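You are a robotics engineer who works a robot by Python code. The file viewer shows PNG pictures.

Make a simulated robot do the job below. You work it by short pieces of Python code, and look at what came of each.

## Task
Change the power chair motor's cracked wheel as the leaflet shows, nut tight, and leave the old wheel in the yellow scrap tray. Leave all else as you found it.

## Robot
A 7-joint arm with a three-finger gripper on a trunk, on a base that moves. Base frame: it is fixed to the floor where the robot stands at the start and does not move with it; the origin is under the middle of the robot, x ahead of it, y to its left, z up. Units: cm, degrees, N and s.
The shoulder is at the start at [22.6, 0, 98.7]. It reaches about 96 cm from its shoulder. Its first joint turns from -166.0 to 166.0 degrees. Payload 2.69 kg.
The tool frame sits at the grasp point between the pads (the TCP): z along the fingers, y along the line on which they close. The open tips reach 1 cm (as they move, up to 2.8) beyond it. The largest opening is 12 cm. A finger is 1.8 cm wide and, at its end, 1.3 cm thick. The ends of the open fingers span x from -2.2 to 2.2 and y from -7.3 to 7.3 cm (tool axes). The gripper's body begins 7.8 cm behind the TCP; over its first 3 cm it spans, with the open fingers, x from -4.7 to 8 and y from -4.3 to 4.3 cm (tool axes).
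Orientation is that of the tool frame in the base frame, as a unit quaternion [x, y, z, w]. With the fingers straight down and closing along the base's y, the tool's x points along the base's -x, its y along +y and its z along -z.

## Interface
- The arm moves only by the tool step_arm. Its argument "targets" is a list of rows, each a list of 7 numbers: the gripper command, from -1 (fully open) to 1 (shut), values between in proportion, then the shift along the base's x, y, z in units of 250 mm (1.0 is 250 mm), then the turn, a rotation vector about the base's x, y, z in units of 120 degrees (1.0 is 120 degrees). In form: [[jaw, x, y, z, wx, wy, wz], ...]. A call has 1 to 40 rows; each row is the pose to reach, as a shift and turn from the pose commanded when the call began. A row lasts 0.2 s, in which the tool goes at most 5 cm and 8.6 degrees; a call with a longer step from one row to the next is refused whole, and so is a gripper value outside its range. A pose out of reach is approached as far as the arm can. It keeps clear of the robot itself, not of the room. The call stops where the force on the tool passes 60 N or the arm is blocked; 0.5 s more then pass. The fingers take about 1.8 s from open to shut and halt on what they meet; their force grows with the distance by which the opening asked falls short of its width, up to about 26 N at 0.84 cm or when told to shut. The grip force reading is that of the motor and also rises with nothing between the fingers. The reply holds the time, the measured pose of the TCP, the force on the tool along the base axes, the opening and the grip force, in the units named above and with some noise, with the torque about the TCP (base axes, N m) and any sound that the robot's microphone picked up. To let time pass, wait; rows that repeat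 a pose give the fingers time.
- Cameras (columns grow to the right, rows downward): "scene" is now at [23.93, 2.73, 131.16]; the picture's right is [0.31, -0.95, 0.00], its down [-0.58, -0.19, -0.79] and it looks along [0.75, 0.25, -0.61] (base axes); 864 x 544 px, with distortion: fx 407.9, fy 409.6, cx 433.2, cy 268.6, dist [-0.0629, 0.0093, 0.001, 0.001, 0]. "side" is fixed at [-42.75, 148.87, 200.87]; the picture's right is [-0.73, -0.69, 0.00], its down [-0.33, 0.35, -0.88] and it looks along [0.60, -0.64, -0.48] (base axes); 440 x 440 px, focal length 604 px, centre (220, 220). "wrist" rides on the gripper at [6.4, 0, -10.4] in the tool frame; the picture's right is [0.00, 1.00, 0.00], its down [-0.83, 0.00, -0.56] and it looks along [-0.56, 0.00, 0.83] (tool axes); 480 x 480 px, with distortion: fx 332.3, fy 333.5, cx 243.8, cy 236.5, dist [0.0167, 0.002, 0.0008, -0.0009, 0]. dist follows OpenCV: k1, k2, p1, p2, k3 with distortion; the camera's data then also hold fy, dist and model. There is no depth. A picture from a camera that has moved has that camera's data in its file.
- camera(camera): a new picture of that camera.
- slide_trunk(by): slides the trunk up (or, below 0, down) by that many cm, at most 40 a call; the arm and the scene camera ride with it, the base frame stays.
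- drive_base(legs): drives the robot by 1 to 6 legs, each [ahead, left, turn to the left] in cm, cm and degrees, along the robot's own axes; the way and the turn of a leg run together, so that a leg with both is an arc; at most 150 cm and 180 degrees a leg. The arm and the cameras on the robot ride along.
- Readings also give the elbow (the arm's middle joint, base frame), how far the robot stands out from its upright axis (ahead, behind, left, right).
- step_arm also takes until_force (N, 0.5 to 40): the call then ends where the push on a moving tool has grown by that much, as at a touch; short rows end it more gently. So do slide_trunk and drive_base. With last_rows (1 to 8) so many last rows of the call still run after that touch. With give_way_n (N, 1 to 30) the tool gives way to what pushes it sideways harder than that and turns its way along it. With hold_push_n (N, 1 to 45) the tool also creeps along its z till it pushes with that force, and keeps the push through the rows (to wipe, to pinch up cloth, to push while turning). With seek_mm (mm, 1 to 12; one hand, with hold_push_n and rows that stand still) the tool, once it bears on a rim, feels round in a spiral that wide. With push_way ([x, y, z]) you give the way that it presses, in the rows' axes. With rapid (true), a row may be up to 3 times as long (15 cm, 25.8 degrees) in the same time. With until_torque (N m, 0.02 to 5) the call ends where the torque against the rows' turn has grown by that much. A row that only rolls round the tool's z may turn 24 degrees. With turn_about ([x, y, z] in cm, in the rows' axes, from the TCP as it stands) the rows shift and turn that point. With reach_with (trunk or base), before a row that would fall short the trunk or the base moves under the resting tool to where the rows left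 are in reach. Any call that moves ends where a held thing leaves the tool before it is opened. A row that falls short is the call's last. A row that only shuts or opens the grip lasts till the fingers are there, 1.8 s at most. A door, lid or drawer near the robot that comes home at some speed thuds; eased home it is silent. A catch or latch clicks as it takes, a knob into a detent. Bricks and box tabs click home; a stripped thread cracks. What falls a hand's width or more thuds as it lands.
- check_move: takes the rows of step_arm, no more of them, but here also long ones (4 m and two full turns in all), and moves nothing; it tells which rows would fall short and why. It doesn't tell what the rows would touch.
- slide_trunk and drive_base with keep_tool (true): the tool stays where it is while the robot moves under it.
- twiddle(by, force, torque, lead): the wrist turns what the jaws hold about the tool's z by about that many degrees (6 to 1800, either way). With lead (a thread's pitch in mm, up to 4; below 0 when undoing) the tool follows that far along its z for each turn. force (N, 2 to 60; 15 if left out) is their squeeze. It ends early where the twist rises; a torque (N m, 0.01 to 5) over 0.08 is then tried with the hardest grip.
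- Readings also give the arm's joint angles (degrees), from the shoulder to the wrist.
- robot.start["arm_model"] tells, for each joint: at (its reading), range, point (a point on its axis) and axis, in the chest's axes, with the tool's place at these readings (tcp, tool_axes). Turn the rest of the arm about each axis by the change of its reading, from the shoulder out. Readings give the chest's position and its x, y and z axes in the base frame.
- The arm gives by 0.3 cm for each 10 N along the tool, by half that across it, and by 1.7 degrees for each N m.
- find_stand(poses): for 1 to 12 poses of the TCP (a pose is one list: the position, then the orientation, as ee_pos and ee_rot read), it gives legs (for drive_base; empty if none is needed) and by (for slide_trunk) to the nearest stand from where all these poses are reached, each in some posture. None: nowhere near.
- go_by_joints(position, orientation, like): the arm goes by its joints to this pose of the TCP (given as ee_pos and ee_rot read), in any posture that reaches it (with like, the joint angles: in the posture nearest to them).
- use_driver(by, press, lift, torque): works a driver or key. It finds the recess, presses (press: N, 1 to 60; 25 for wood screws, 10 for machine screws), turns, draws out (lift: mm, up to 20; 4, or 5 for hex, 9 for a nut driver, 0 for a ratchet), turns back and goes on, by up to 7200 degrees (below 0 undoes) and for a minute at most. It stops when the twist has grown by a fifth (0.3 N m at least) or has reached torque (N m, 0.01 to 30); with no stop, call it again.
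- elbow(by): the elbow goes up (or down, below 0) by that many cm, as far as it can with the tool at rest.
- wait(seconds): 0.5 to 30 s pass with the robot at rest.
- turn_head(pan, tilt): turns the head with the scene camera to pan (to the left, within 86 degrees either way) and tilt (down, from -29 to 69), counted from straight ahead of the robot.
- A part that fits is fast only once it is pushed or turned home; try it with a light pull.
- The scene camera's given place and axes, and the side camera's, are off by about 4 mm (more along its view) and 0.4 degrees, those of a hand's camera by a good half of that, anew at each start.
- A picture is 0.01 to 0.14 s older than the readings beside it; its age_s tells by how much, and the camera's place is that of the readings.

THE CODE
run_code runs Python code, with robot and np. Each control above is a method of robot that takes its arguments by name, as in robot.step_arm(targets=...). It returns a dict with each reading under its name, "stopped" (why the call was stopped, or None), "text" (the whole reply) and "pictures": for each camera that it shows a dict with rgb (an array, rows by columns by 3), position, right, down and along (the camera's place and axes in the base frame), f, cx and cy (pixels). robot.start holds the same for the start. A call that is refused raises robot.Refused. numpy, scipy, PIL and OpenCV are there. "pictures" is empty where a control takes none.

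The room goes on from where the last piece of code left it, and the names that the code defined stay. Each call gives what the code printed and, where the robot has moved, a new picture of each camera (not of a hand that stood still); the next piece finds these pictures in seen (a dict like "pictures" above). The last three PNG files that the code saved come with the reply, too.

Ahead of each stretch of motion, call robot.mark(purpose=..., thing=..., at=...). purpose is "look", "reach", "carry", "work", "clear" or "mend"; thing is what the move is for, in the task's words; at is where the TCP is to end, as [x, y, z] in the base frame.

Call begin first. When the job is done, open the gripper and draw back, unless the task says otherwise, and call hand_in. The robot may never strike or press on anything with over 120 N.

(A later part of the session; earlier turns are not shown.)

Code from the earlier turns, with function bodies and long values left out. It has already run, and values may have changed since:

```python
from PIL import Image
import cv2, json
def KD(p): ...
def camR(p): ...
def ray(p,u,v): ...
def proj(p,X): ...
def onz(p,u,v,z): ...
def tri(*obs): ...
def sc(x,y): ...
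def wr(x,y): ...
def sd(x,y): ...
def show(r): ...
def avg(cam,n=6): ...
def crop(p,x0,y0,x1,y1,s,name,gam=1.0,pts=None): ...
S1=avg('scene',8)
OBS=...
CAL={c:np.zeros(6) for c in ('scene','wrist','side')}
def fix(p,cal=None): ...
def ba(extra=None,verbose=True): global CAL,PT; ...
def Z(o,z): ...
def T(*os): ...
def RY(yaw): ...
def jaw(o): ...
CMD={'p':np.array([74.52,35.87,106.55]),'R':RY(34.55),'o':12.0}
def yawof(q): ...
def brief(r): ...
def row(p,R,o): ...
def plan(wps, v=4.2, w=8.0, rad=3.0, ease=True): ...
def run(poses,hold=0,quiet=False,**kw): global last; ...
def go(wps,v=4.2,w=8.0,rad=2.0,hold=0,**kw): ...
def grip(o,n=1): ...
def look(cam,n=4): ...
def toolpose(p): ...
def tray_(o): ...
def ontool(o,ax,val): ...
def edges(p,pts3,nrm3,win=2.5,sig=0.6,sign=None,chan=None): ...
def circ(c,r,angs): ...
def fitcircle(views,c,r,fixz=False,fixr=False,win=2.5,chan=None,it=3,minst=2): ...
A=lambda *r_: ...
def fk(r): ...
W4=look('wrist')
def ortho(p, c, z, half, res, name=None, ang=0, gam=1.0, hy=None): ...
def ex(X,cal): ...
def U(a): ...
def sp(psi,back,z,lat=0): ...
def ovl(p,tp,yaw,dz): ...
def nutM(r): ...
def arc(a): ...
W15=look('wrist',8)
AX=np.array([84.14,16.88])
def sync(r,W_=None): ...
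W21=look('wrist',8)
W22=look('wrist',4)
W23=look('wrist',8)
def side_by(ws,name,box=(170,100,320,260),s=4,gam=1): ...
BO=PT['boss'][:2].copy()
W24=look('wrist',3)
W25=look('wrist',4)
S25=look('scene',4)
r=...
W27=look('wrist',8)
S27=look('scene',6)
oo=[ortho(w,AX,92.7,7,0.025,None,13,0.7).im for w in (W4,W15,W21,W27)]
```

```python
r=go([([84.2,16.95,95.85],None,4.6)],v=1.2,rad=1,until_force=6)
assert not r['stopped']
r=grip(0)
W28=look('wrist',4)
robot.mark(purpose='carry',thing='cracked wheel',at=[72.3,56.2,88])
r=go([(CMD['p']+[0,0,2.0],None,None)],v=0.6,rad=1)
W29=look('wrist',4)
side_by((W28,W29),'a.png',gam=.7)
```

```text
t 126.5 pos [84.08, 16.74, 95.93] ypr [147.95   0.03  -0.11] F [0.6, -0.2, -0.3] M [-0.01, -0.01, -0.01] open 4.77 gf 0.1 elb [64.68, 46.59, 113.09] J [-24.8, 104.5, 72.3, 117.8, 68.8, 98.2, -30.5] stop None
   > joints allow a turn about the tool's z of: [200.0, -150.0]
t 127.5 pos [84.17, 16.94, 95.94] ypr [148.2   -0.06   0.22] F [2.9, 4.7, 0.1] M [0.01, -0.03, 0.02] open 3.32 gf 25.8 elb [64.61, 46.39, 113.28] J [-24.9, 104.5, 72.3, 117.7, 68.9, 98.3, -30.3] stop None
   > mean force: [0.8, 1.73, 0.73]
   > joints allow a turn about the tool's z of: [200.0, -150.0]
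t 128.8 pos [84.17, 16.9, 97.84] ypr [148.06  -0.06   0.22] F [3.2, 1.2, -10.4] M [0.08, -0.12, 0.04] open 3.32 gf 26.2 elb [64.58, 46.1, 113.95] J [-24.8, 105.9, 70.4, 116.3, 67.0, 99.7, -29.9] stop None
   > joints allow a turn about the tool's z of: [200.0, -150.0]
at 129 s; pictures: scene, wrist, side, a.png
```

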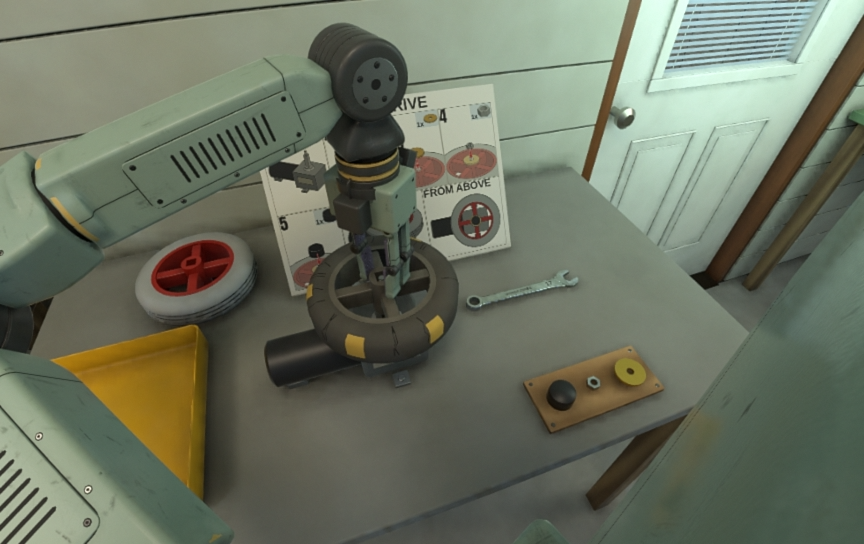

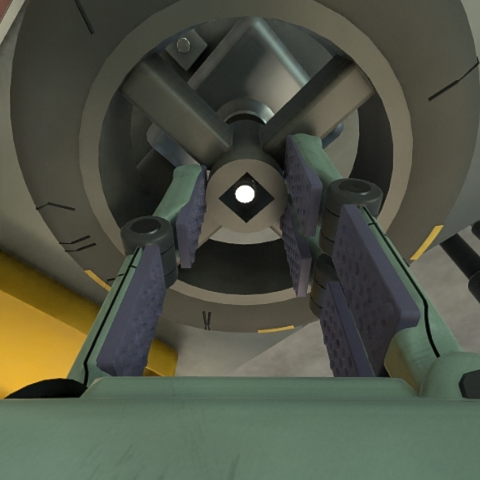

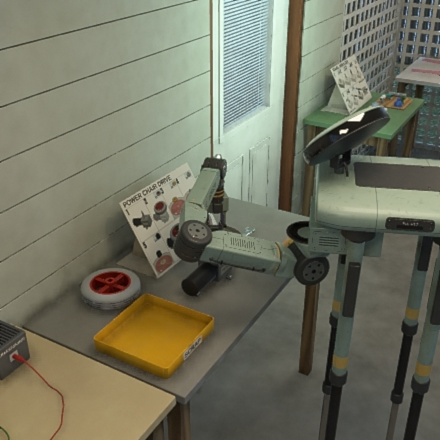

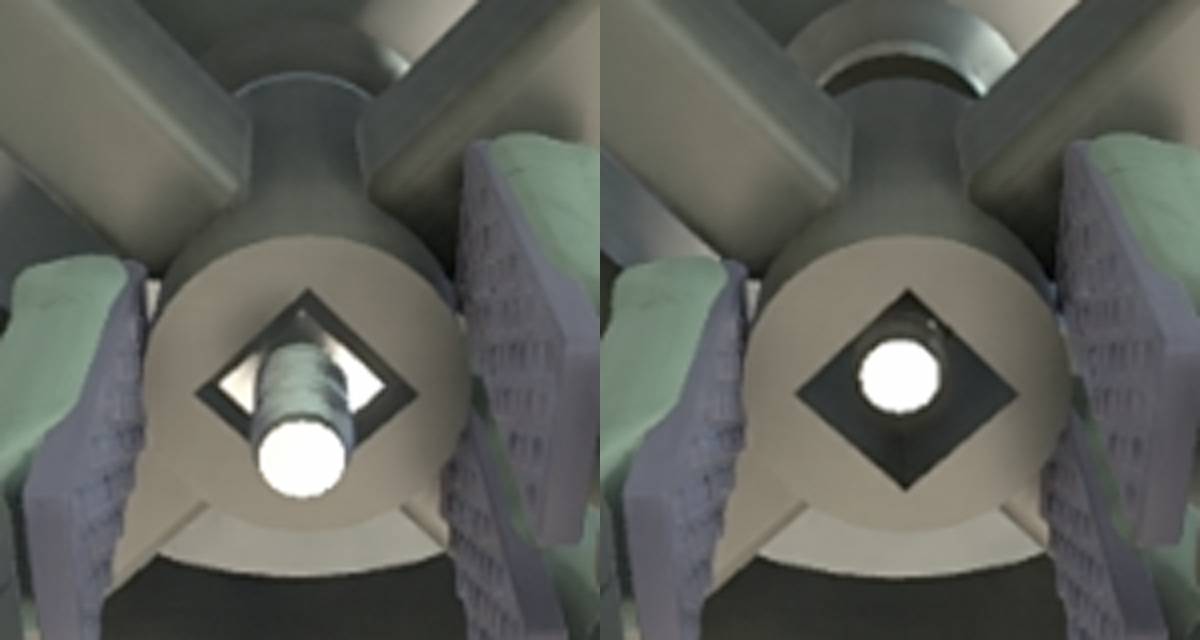

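```python
tc=[Z((S1,196,326),84.5),Z((S1,188,501),84.5),Z((S1,11,372),84.5)];print(tc)
TR=((tc[1]+tc[2])/2)[:2];print(TR)
assert np.linalg.norm(TR-[72.3,56.2])<1.5
r=go([([84.27,16.98,98.6],None,None),([84.27,16.98,104.6],None,None)],v=1.3,rad=1)
W30=look('wrist',6);S30=look('scene',4);R30=r
assert not r['stopped'] and r['wrist_force'][2]<-5
r=go([([83.5,20,105.2],None,None),([74,50,103],None,None),([TR[0],TR[1],99],None,None),([TR[0],TR[1],93.5],None,None)],v=3.2,rad=3)
W31=look('wrist',4);S31=look('scene',6)
side_by((W29,W30,W31),'a.png',box=(170,60,320,260),s=3,gam=.7)
c2=crop(S31,320,250,450,400,7,'b.png',.8)
```

```text
[array([87.77 , 46.537, 84.5  ]), array([62.474, 40.113, 84.5  ]), array([81.748, 72.307, 84.5  ])]
[72.111 56.21 ]
t 130.5 pos [84.23, 16.97, 104.66] ypr [148.06   0.11   0.03] F [0.4, -0.1, -10.5] M [0.0, -0.01, 0.02] open 3.32 gf 26.3 elb [64.26, 45.0, 117.55] J [-23.7, 111.0, 64.6, 109.5, 60.9, 104.9, -28.0] stop None
   > joints allow a turn about the tool's z of: [200.0, -150.0]
t 134.6 pos [71.98, 56.24, 93.45] ypr [148.06   0.03  -0.11] F [0.8, -0.1, -10.9] M [-0.01, -0.02, -0.02] open 3.32 gf 26.0 elb [35.96, 52.98, 112.12] J [-74.3, 103.6, 79.1, 106.4, 73.7, 96.2, 32.1] stop None
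   > joints allow a turn about the tool's z of: [140.0, -120.0]
at 135 s; pictures: scene, wrist, side, a.png, b.png
```

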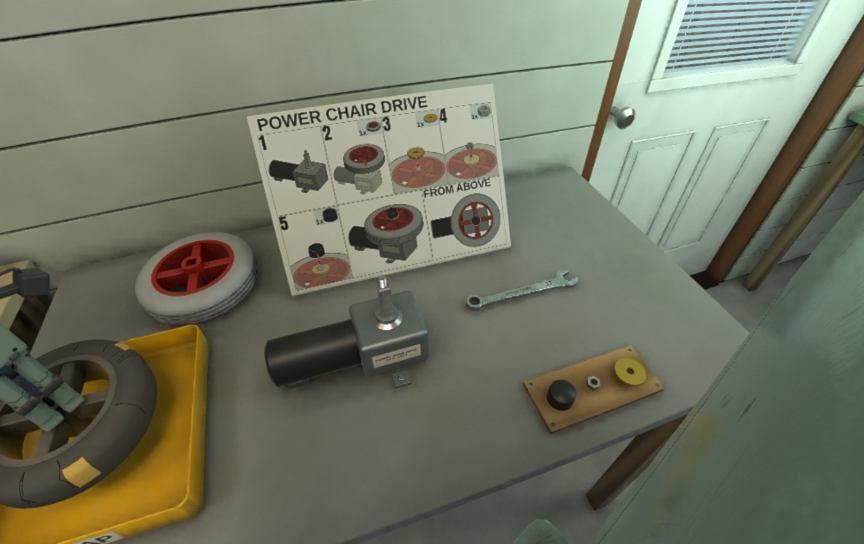

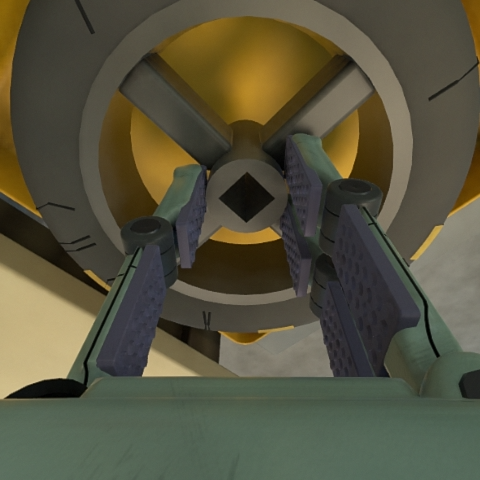

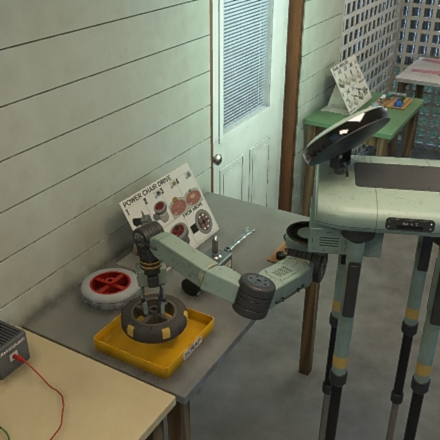

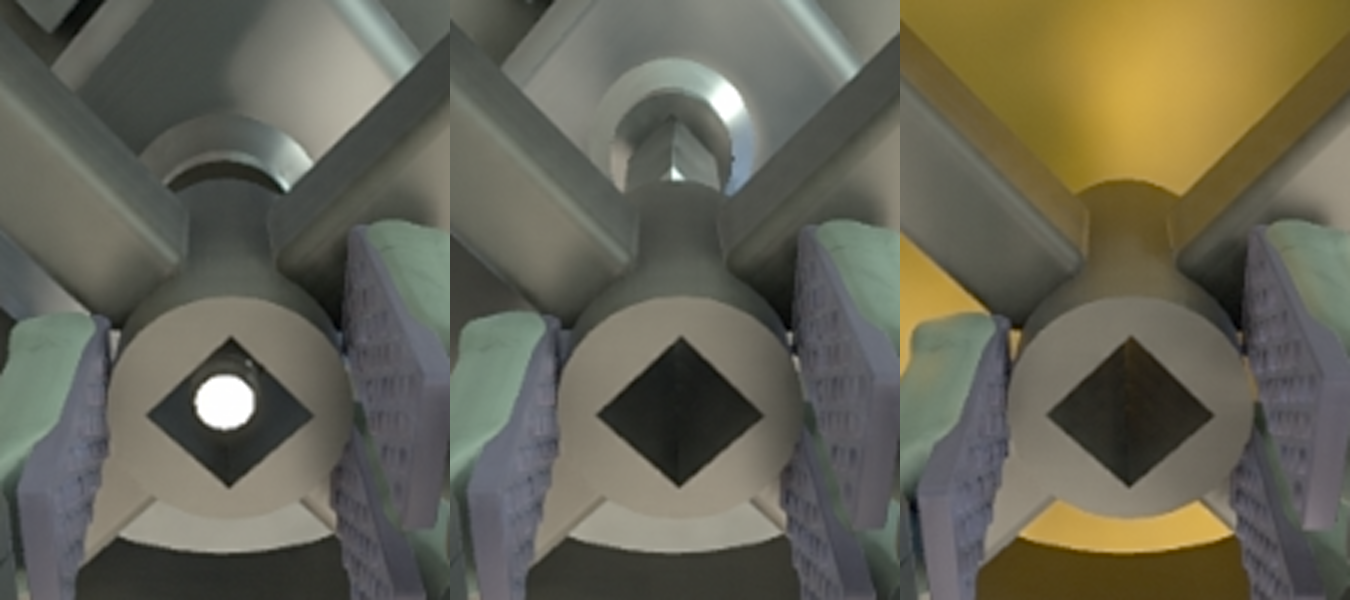

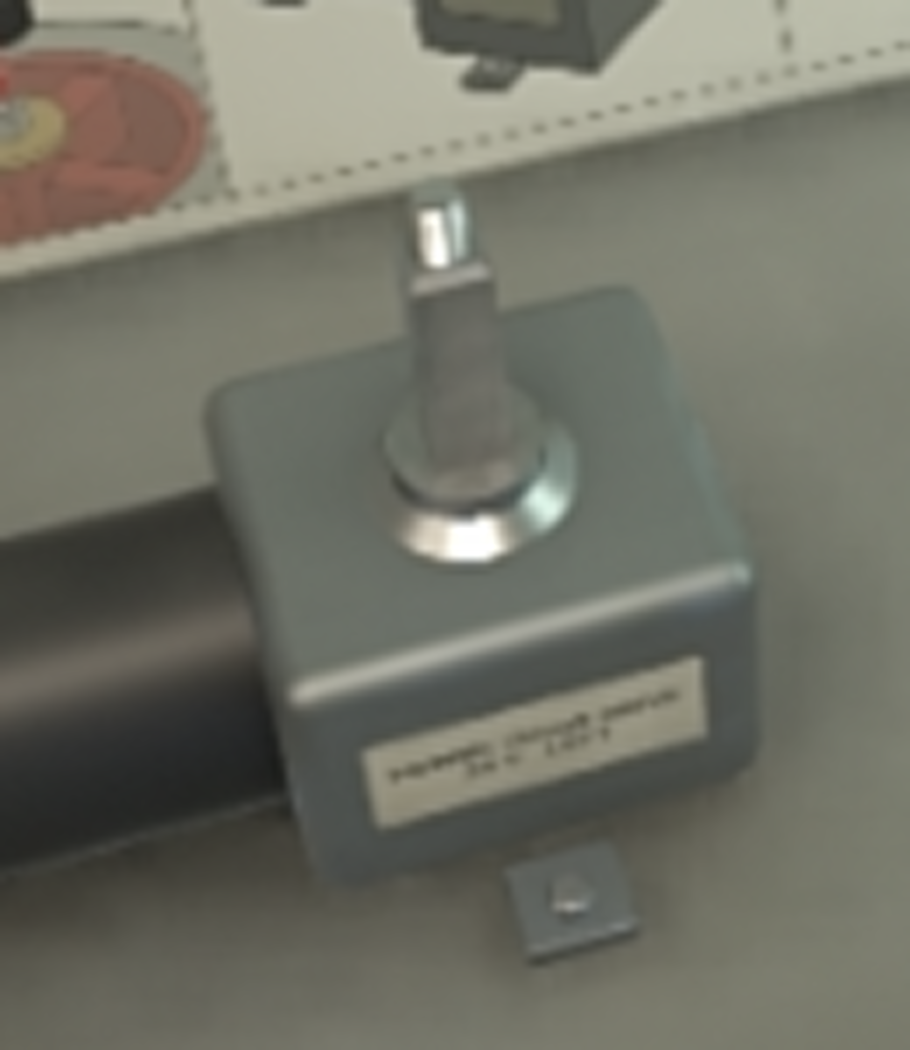

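```python
print('back edge',Z((S31,68,267),80),Z((S31,570,167),80),Z((S31,250,227),80))
r=go([([TR[0],TR[1],89.3],None,None)],v=1.5,rad=1,until_force=6)
assert not r['stopped']
r=go([([TR[0],TR[1],87.0],None,None)],v=0.25,rad=0.01,until_force=9)
print(r['wrist_force'])
assert r['stopped'] and r['ee_pos'][2]<88.9
ZTRAY=r['ee_pos'][2]
CMD['p']=np.array([TR[0],TR[1],ZTRAY])
if r['wrist_force'][2]>-5:
    robot.mark(purpose='clear',thing='cracked wheel',at=[TR[0],TR[1],92])
    r=grip(4.8)
    NW=PT['newhub'][:2].copy()
    robot.mark(purpose='reach',thing='new wheel',at=[NW[0],NW[1],87.7])
    ps=plan([([TR[0],TR[1],93],None,None),([NW[0],NW[1],93],None,5.0),([NW[0],NW[1],90.8],None,5.0)],rad=2)
    print(robot.check_move(targets=[[float(a) for a in row(*q)] for q in ps])['text'])
```

```text
back edge [108.818  80.632  80.   ] [132.974 -29.446  80.   ] [117.131  45.841  80.   ]
t 136.8 pos [72.13, 56.15, 89.3] ypr [148.06   0.03  -0.11] F [0.2, 0.6, -10.7] M [0.02, 0.01, 0.03] open 3.32 gf 25.8 elb [36.39, 53.22, 110.13] J [-74.3, 100.9, 82.9, 108.4, 77.4, 93.1, 31.3] stop None
   > joints allow a turn about the tool's z of: [140.0, -170.0]
t 139.2 pos [72.18, 56.14, 87.81] ypr [148.06   0.06  -0.22] F [-0.1, -0.5, -7.8] M [-0.12, 0.15, -0.06] open 3.32 gf 25.9 elb [36.16, 52.98, 109.53] J [-74.3, 99.9, 84.3, 108.9, 78.6, 92.1, 31.1] stop stopped in row 9: the force on the tool changed by as much as was asked; the commanded pose now lies on the row's line, as far along as the tool got
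   > joints allow a turn about the tool's z of: [140.0, -190.0]
   > stopped in row 9: the force on the tool changed by as much as was asked; the commanded pose now lies on the row's line, as far along as the tool got
[-0.1, -0.5, -7.8]
at 139 s; pictures: scene, wrist, side
```

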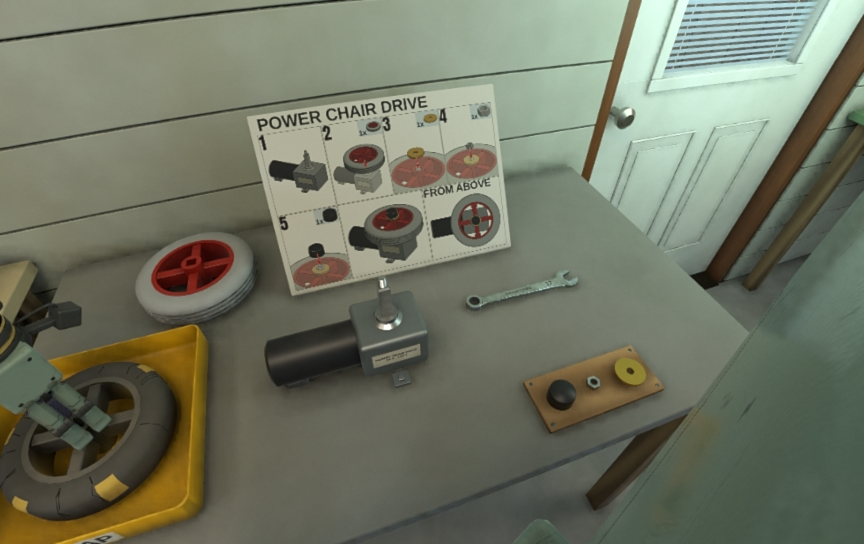

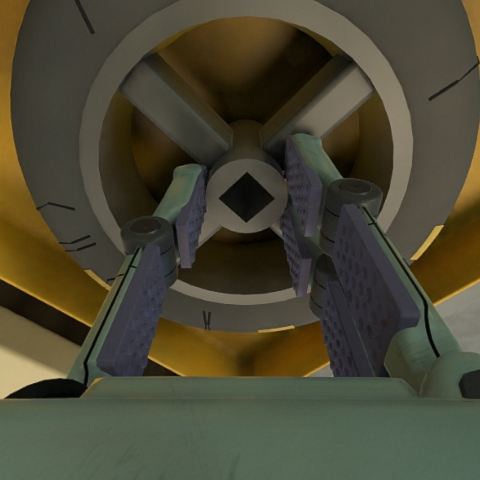

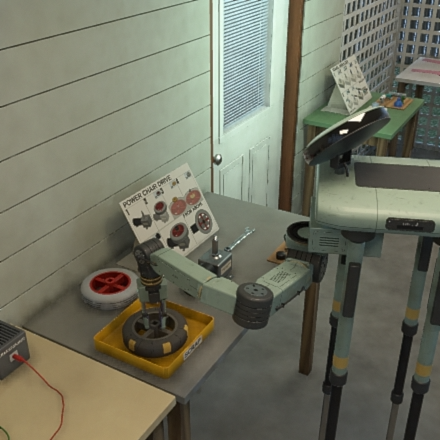

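```python
r=go([([TR[0],TR[1],87.6],None,None)],v=0.2,rad=0.01)
robot.mark(purpose='clear',thing='cracked wheel',at=[TR[0],TR[1],92])
r=grip(4.8)
NW=PT['newhub'][:2].copy()
robot.mark(purpose='reach',thing='new wheel',at=[NW[0],NW[1],87.7])
ps=plan([([TR[0],TR[1],92.5],None,None),([NW[0],NW[1],92.5],None,5.2),([NW[0],NW[1],90.7],None,5.2)],rad=2)
ck=robot.check_move(targets=[[float(a) for a in row(*q)] for q in ps]);print(ck)
```

```text
t 139.8 pos [72.14, 56.15, 87.81] ypr [148.2    0.17  -0.19] F [-1.2, -0.6, -3.4] M [-0.05, -0.06, 0.14] open 3.32 gf 25.8 elb [36.16, 52.98, 109.53] J [-74.4, 99.9, 84.4, 109.0, 78.6, 92.1, 30.9] stop None
   > joints allow a turn about the tool's z of: [140.0, -200.0]
t 141.4 pos [72.15, 56.09, 87.83] ypr [148.2    0.17  -0.19] F [0.3, 0.0, 0.5] M [0.0, 0.02, -0.03] open 4.75 gf 0.1 elb [36.16, 52.98, 109.53] J [-74.3, 100.0, 84.4, 109.0, 78.6, 92.1, 30.8] stop None
   > mean force: [-0.12, 0.22, -2.58]
   > joints allow a turn about the tool's z of: [140.0, -190.0]
{'stopped': None, 'text': 'every row is in reach', 'every row is in reach': '', 'pictures': {}}
at 141 s; pictures: scene, wrist, side
```

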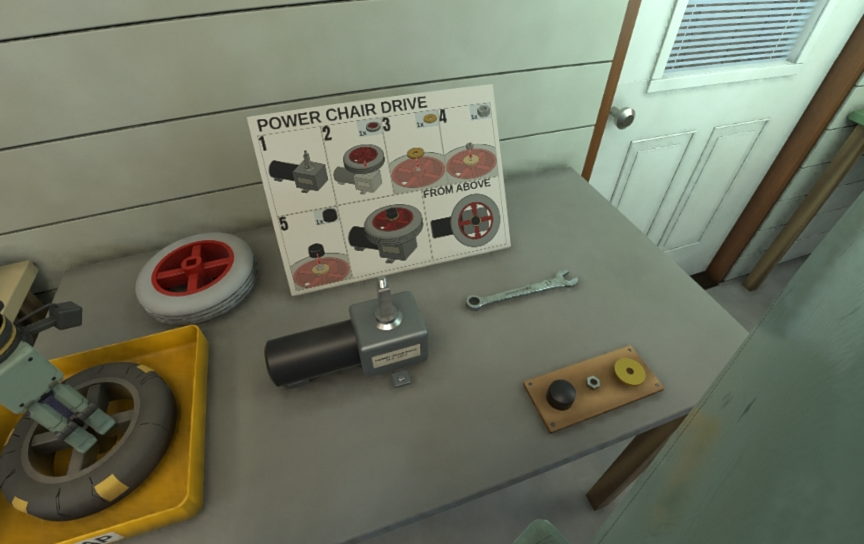

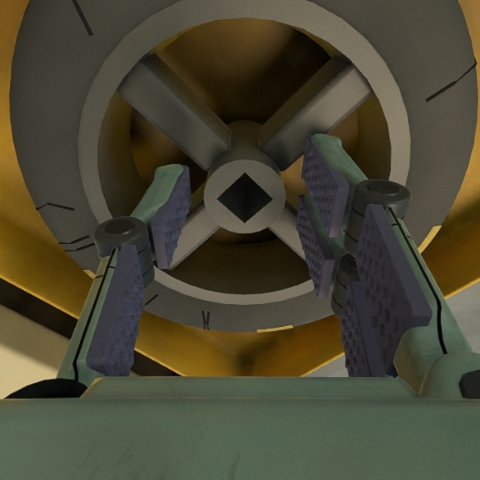

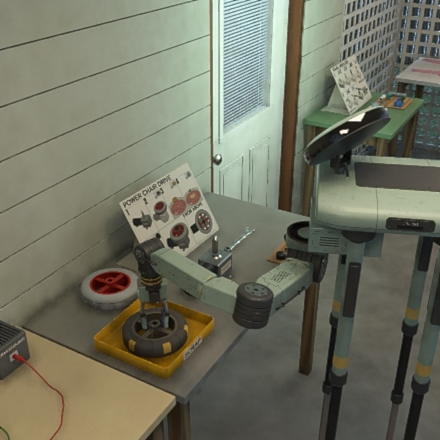

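```python
CMD['p']=np.array([TR[0],TR[1],87.8])
r=go([([TR[0],TR[1],92.5],None,None),([NW[0],NW[1],92.5],None,5.2),([NW[0],NW[1],90.7],None,5.2)],rad=2)
W32=look('wrist',8)
print(toolpose(W32)[0],fk(r))
o1=ortho(W32,NW,85.9,7.5,0.015,'a.png',13,0.7)
print(fitcircle([(W32,A((0,360)))],[NW[0],NW[1],85.9],1.7,fixz=True,win=5,it=4))
```

```text
t 144.0 pos [100.65, 50.66, 90.59] ypr [147.84   0.    -0.  ] F [-0.2, -0.2, -0.7] M [0.01, 0.02, 0.01] open 5.08 gf 0.0 elb [64.96, 47.64, 109.99] J [-25.8, 101.8, 91.0, 60.4, 79.2, 95.0, 31.7] stop None
   > joints allow a turn about the tool's z of: [140.0, -210.0]
[100.698  50.6    90.548] (array([100.509,  50.601,  90.518]), array([147.77 ,   0.052,  -0.037]))
(array([101.106,  50.877,  85.9  ,   1.681]), 0.12, 87)
at 144 s; pictures: scene, wrist, side, a.png
```

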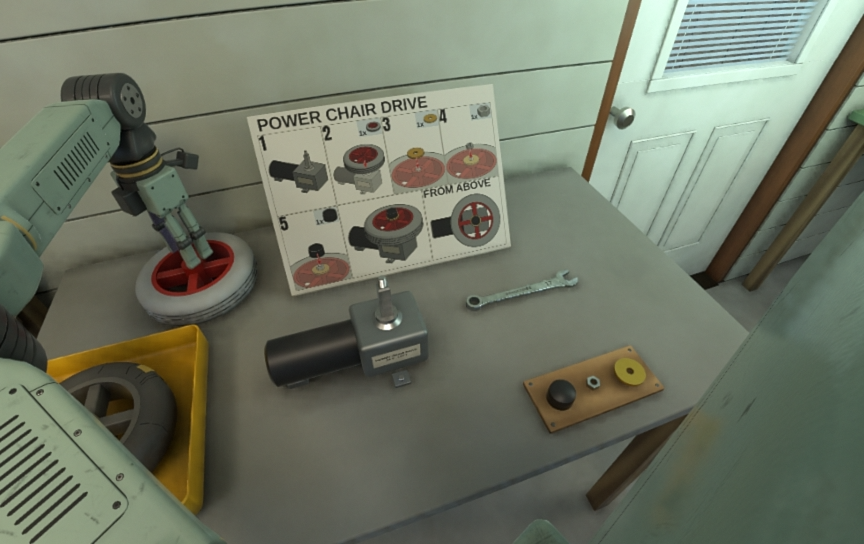

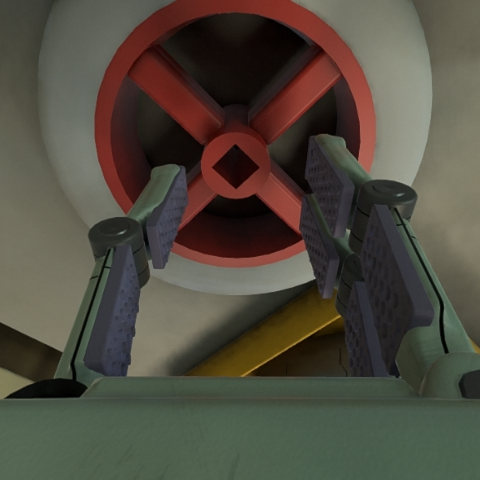

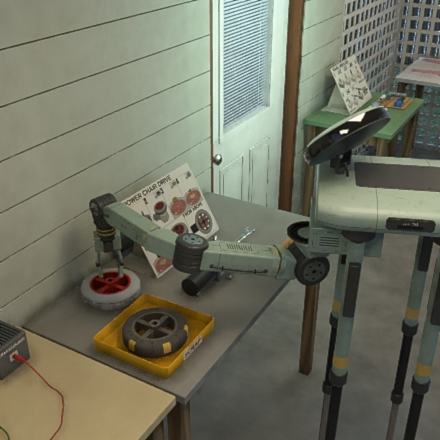

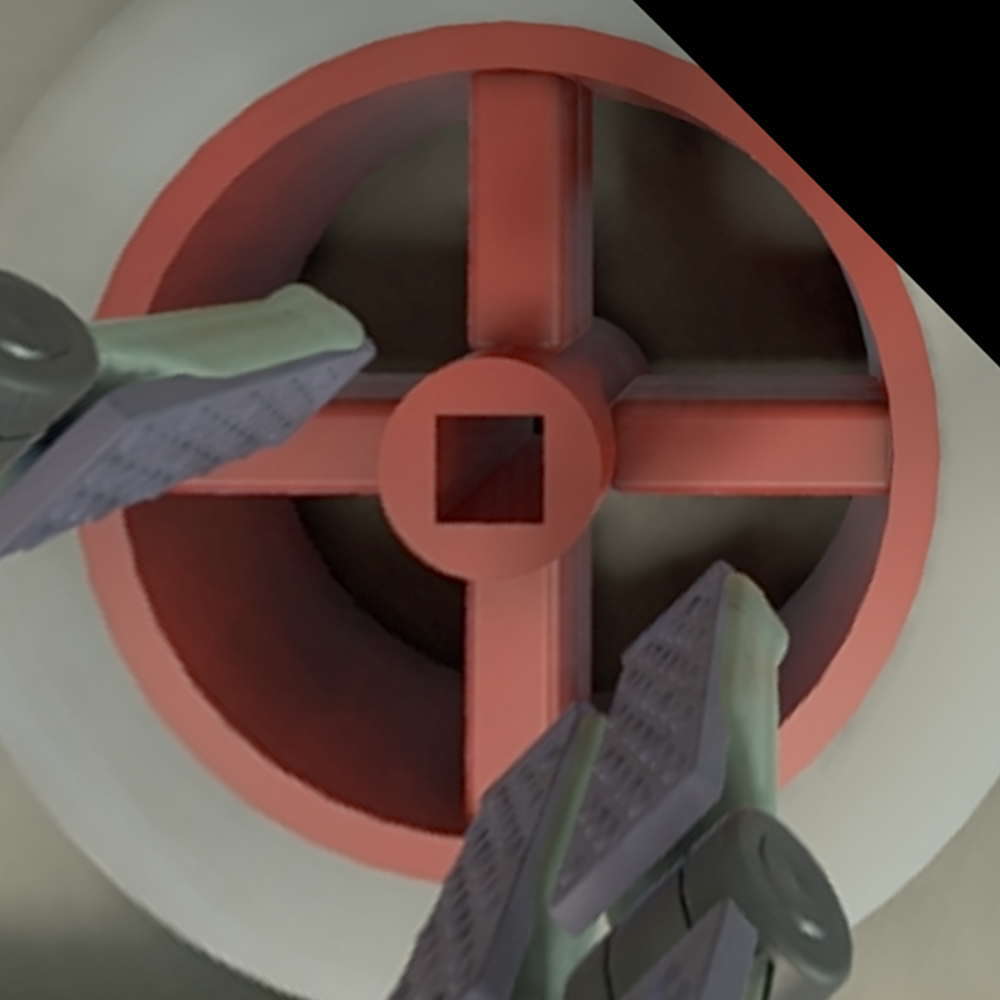

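```python
NW=np.array([101.15,50.95])
r=go([([NW[0],NW[1],89.3],147.9,4.8),([NW[0],NW[1],87.58],147.9,4.6)],v=1.2,rad=1,until_force=6)
assert not r['stopped']
r=grip(0)
W33=look('wrist',4)
robot.mark(purpose='carry',thing='new wheel',at=[84.23,16.97,95.9])
r=go([(CMD['p']+[0,0,3.0],None,None)],v=1.0,rad=1)
W34=look('wrist',6)
side_by((W30,W33,W34),'a.png',box=(170,60,320,260),s=3,gam=.7)
```

```text
t 145.8 pos [101.05, 50.76, 87.57] ypr [147.59  -0.11  -0.03] F [-0.8, 0.3, 0.3] M [-0.01, 0.01, 0.03] open 4.48 gf 0.1 elb [65.11, 47.71, 108.77] J [-25.4, 99.5, 92.3, 60.3, 80.6, 92.6, 31.8] stop None
   > joints allow a turn about the tool's z of: [140.0, -210.0]
t 146.5 pos [101.04, 50.73, 87.55] ypr [147.84   0.    -0.  ] F [-3.1, -0.8, 0.0] M [-0.27, 0.26, 0.01] open 3.36 gf 26.3 elb [65.11, 47.71, 108.77] J [-25.3, 99.5, 92.4, 60.1, 80.6, 92.7, 31.8] stop None
   > mean force: [-1.54, -0.74, 0.24]
   > joints allow a turn about the tool's z of: [140.0, -210.0]
t 148.4 pos [101.26, 50.86, 90.43] ypr [147.7   0.   -0. ] F [-0.5, 0.0, -11.0] M [0.0, -0.04, 0.03] open 3.36 gf 26.2 elb [65.26, 47.09, 110.14] J [-24.8, 101.7, 91.2, 58.5, 79.4, 95.0, 32.6] stop None
   > joints allow a turn about the tool's z of: [140.0, -210.0]
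at 148 s; pictures: scene, wrist, side, a.png
```

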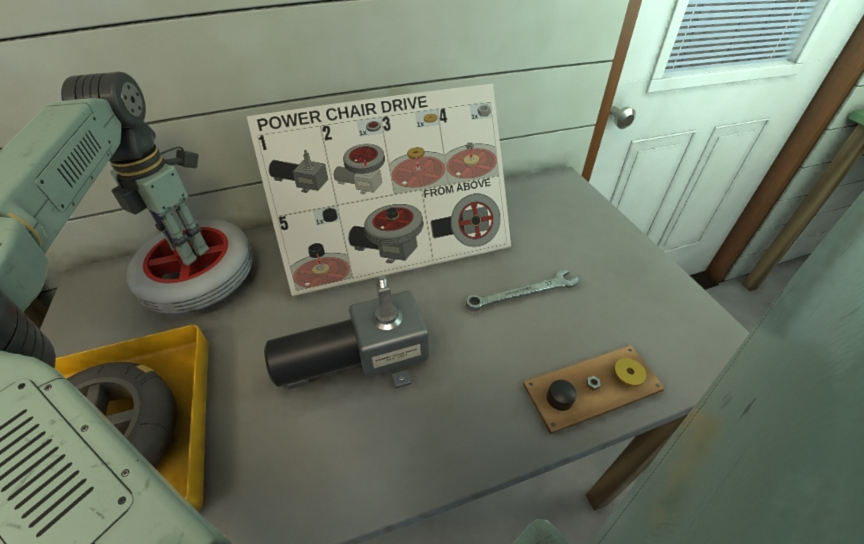

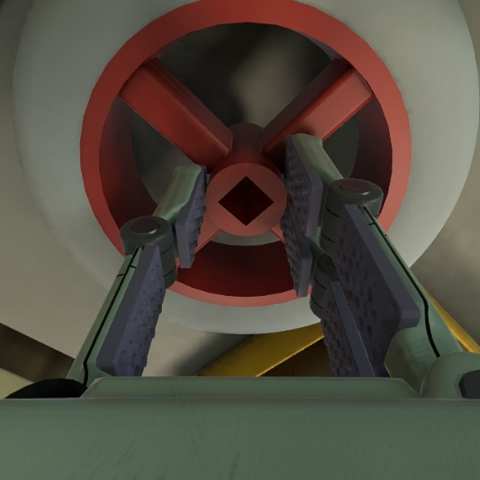

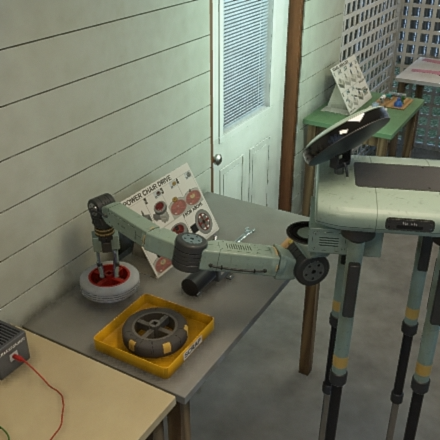

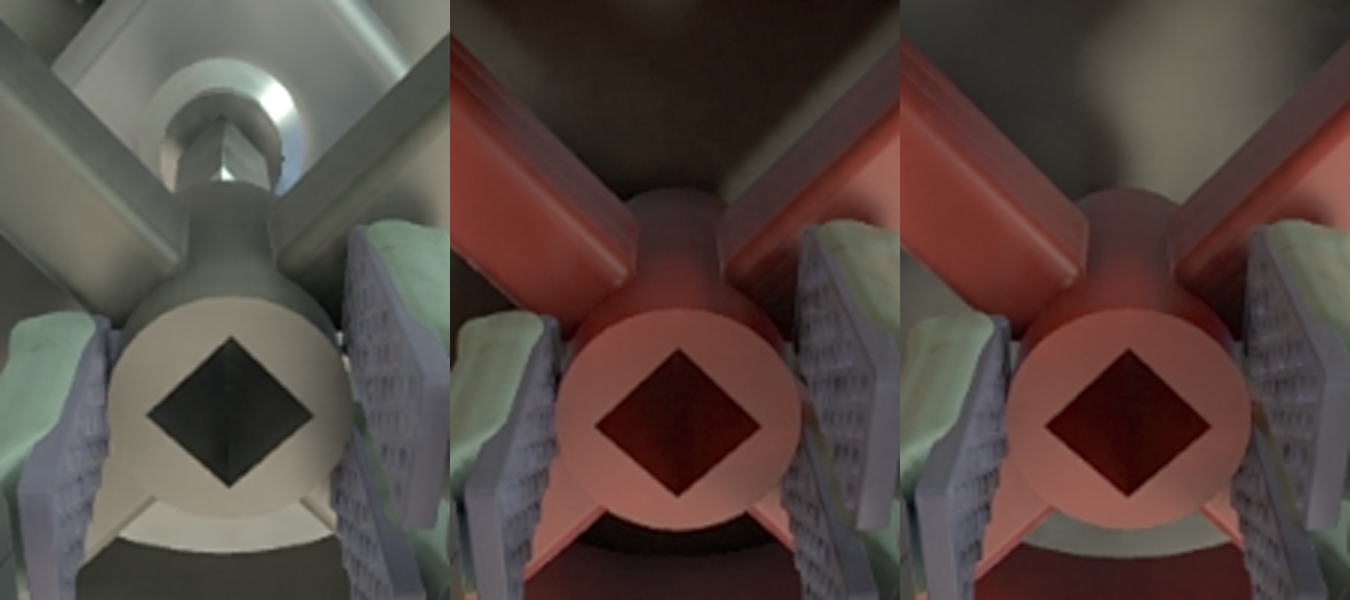

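```python
TW=np.array([84.37,16.9])
r=go([([96.5,48.5,103.5],None,None),([90,36,105.4],None,None),([TW[0],TW[1],105.4],148,None),([TW[0],TW[1],104.0],148,None)],v=3.2,rad=3,hold=1)
W35=look('wrist',8);S35=look('scene',6)
print(toolpose(W35)[0],fk(r),toolpose(W30)[0],fk(R30))
side_by((W30,W35),'a.png',box=(200,65,290,240),s=7,gam=.7)
side_by((S30,S35),'b.png',box=(300,200,470,390),s=4,gam=.8)
```

```text
t 152.5 pos [84.39, 16.99, 103.88] ypr [147.84  -0.03   0.11] F [-0.1, -0.3, -11.2] M [-0.01, -0.04, 0.0] open 3.36 gf 26.1 elb [62.87, 44.86, 119.59] J [-26.1, 115.6, 68.2, 110.1, 58.2, 99.5, -25.1] stop None
   > joints allow a turn about the tool's z of: [200.0, -150.0]
[ 84.401  16.767 103.881] (array([ 84.449,  16.837, 103.908]), array([147.8  ,  -0.052,  -0.026])) [ 84.221  16.804 104.69 ] (array([ 84.302,  16.823, 104.691]), array([147.963,  -0.068,  -0.007]))
at 152 s; pictures: scene, wrist, side, a.png, b.png
```

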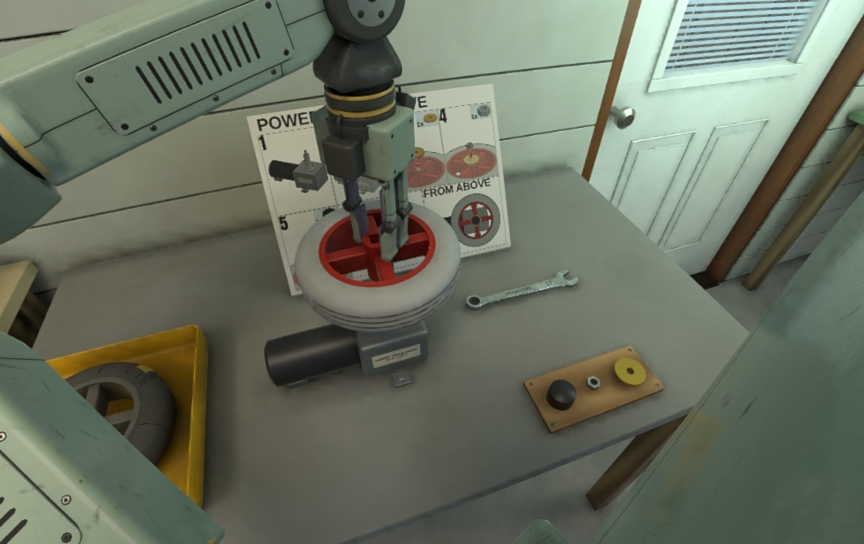

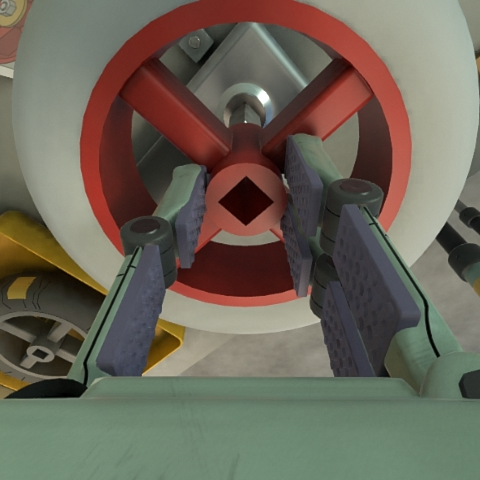

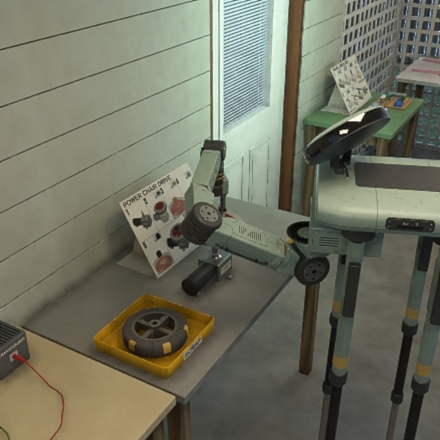

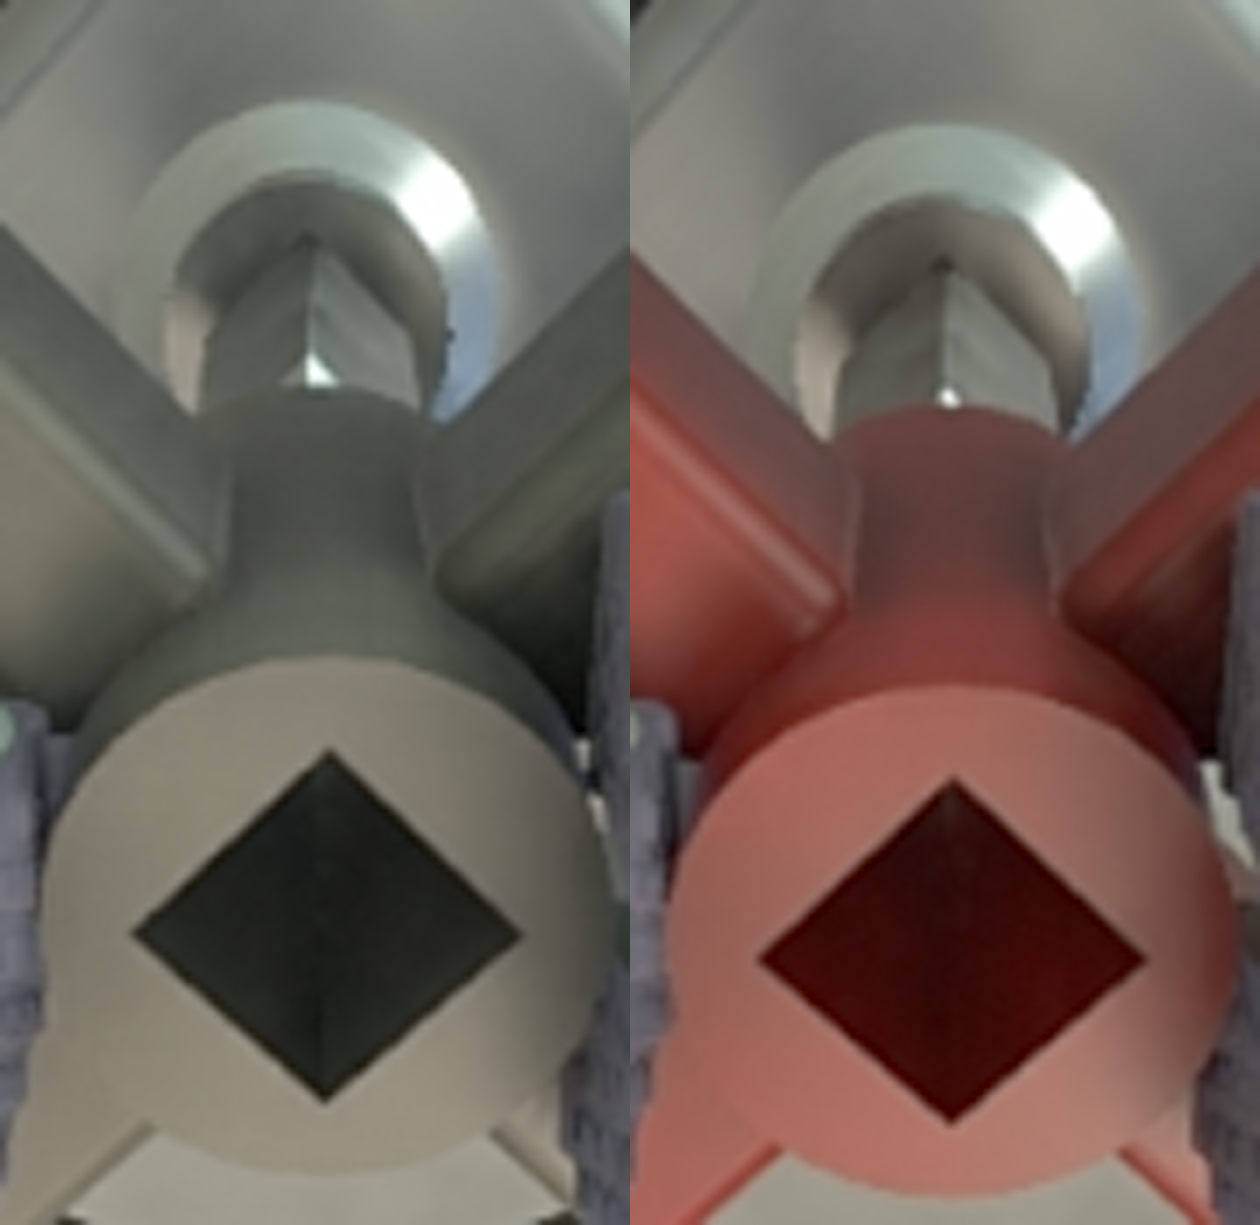

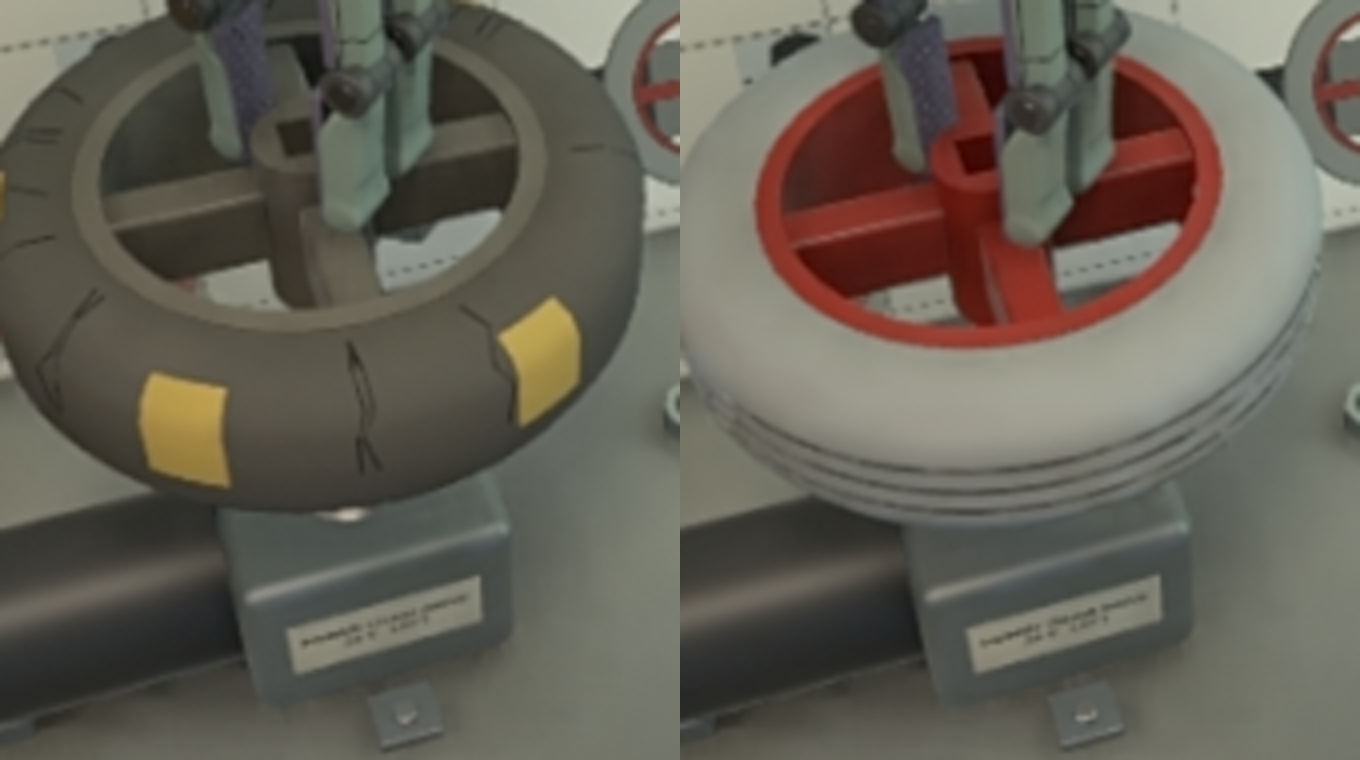

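```python
r=go([([84.4,16.88,95.3],None,None)],v=0.4,rad=0.01,until_force=12)
W36=look('wrist',6);S36=look('scene',6)
side_by((W28,W36),'a.png',box=(170,100,320,260),s=4,gam=.7)
side_by((S27,S36),'b.png',box=(300,220,470,400),s=4,gam=.8)
```

```text
t 157.6 pos [84.43, 16.86, 95.97] ypr [147.59   0.    -0.  ] F [-1.1, 0.5, -7.8] M [0.08, 0.07, -0.01] open 3.36 gf 25.5 elb [63.4, 46.08, 116.45] J [-26.5, 110.8, 75.7, 117.3, 65.1, 92.4, -27.3] stop stopped in row 22: the force on the tool changed by as much as was asked; the commanded pose now lies on the row's line, as far along as the tool got
   > joints allow a turn about the tool's z of: [200.0, -150.0]
   > stopped in row 22: the force on the tool changed by as much as was asked; the commanded pose now lies on the row's line, as far along as the tool got
at 158 s; pictures: scene, wrist, side, a.png, b.png
```

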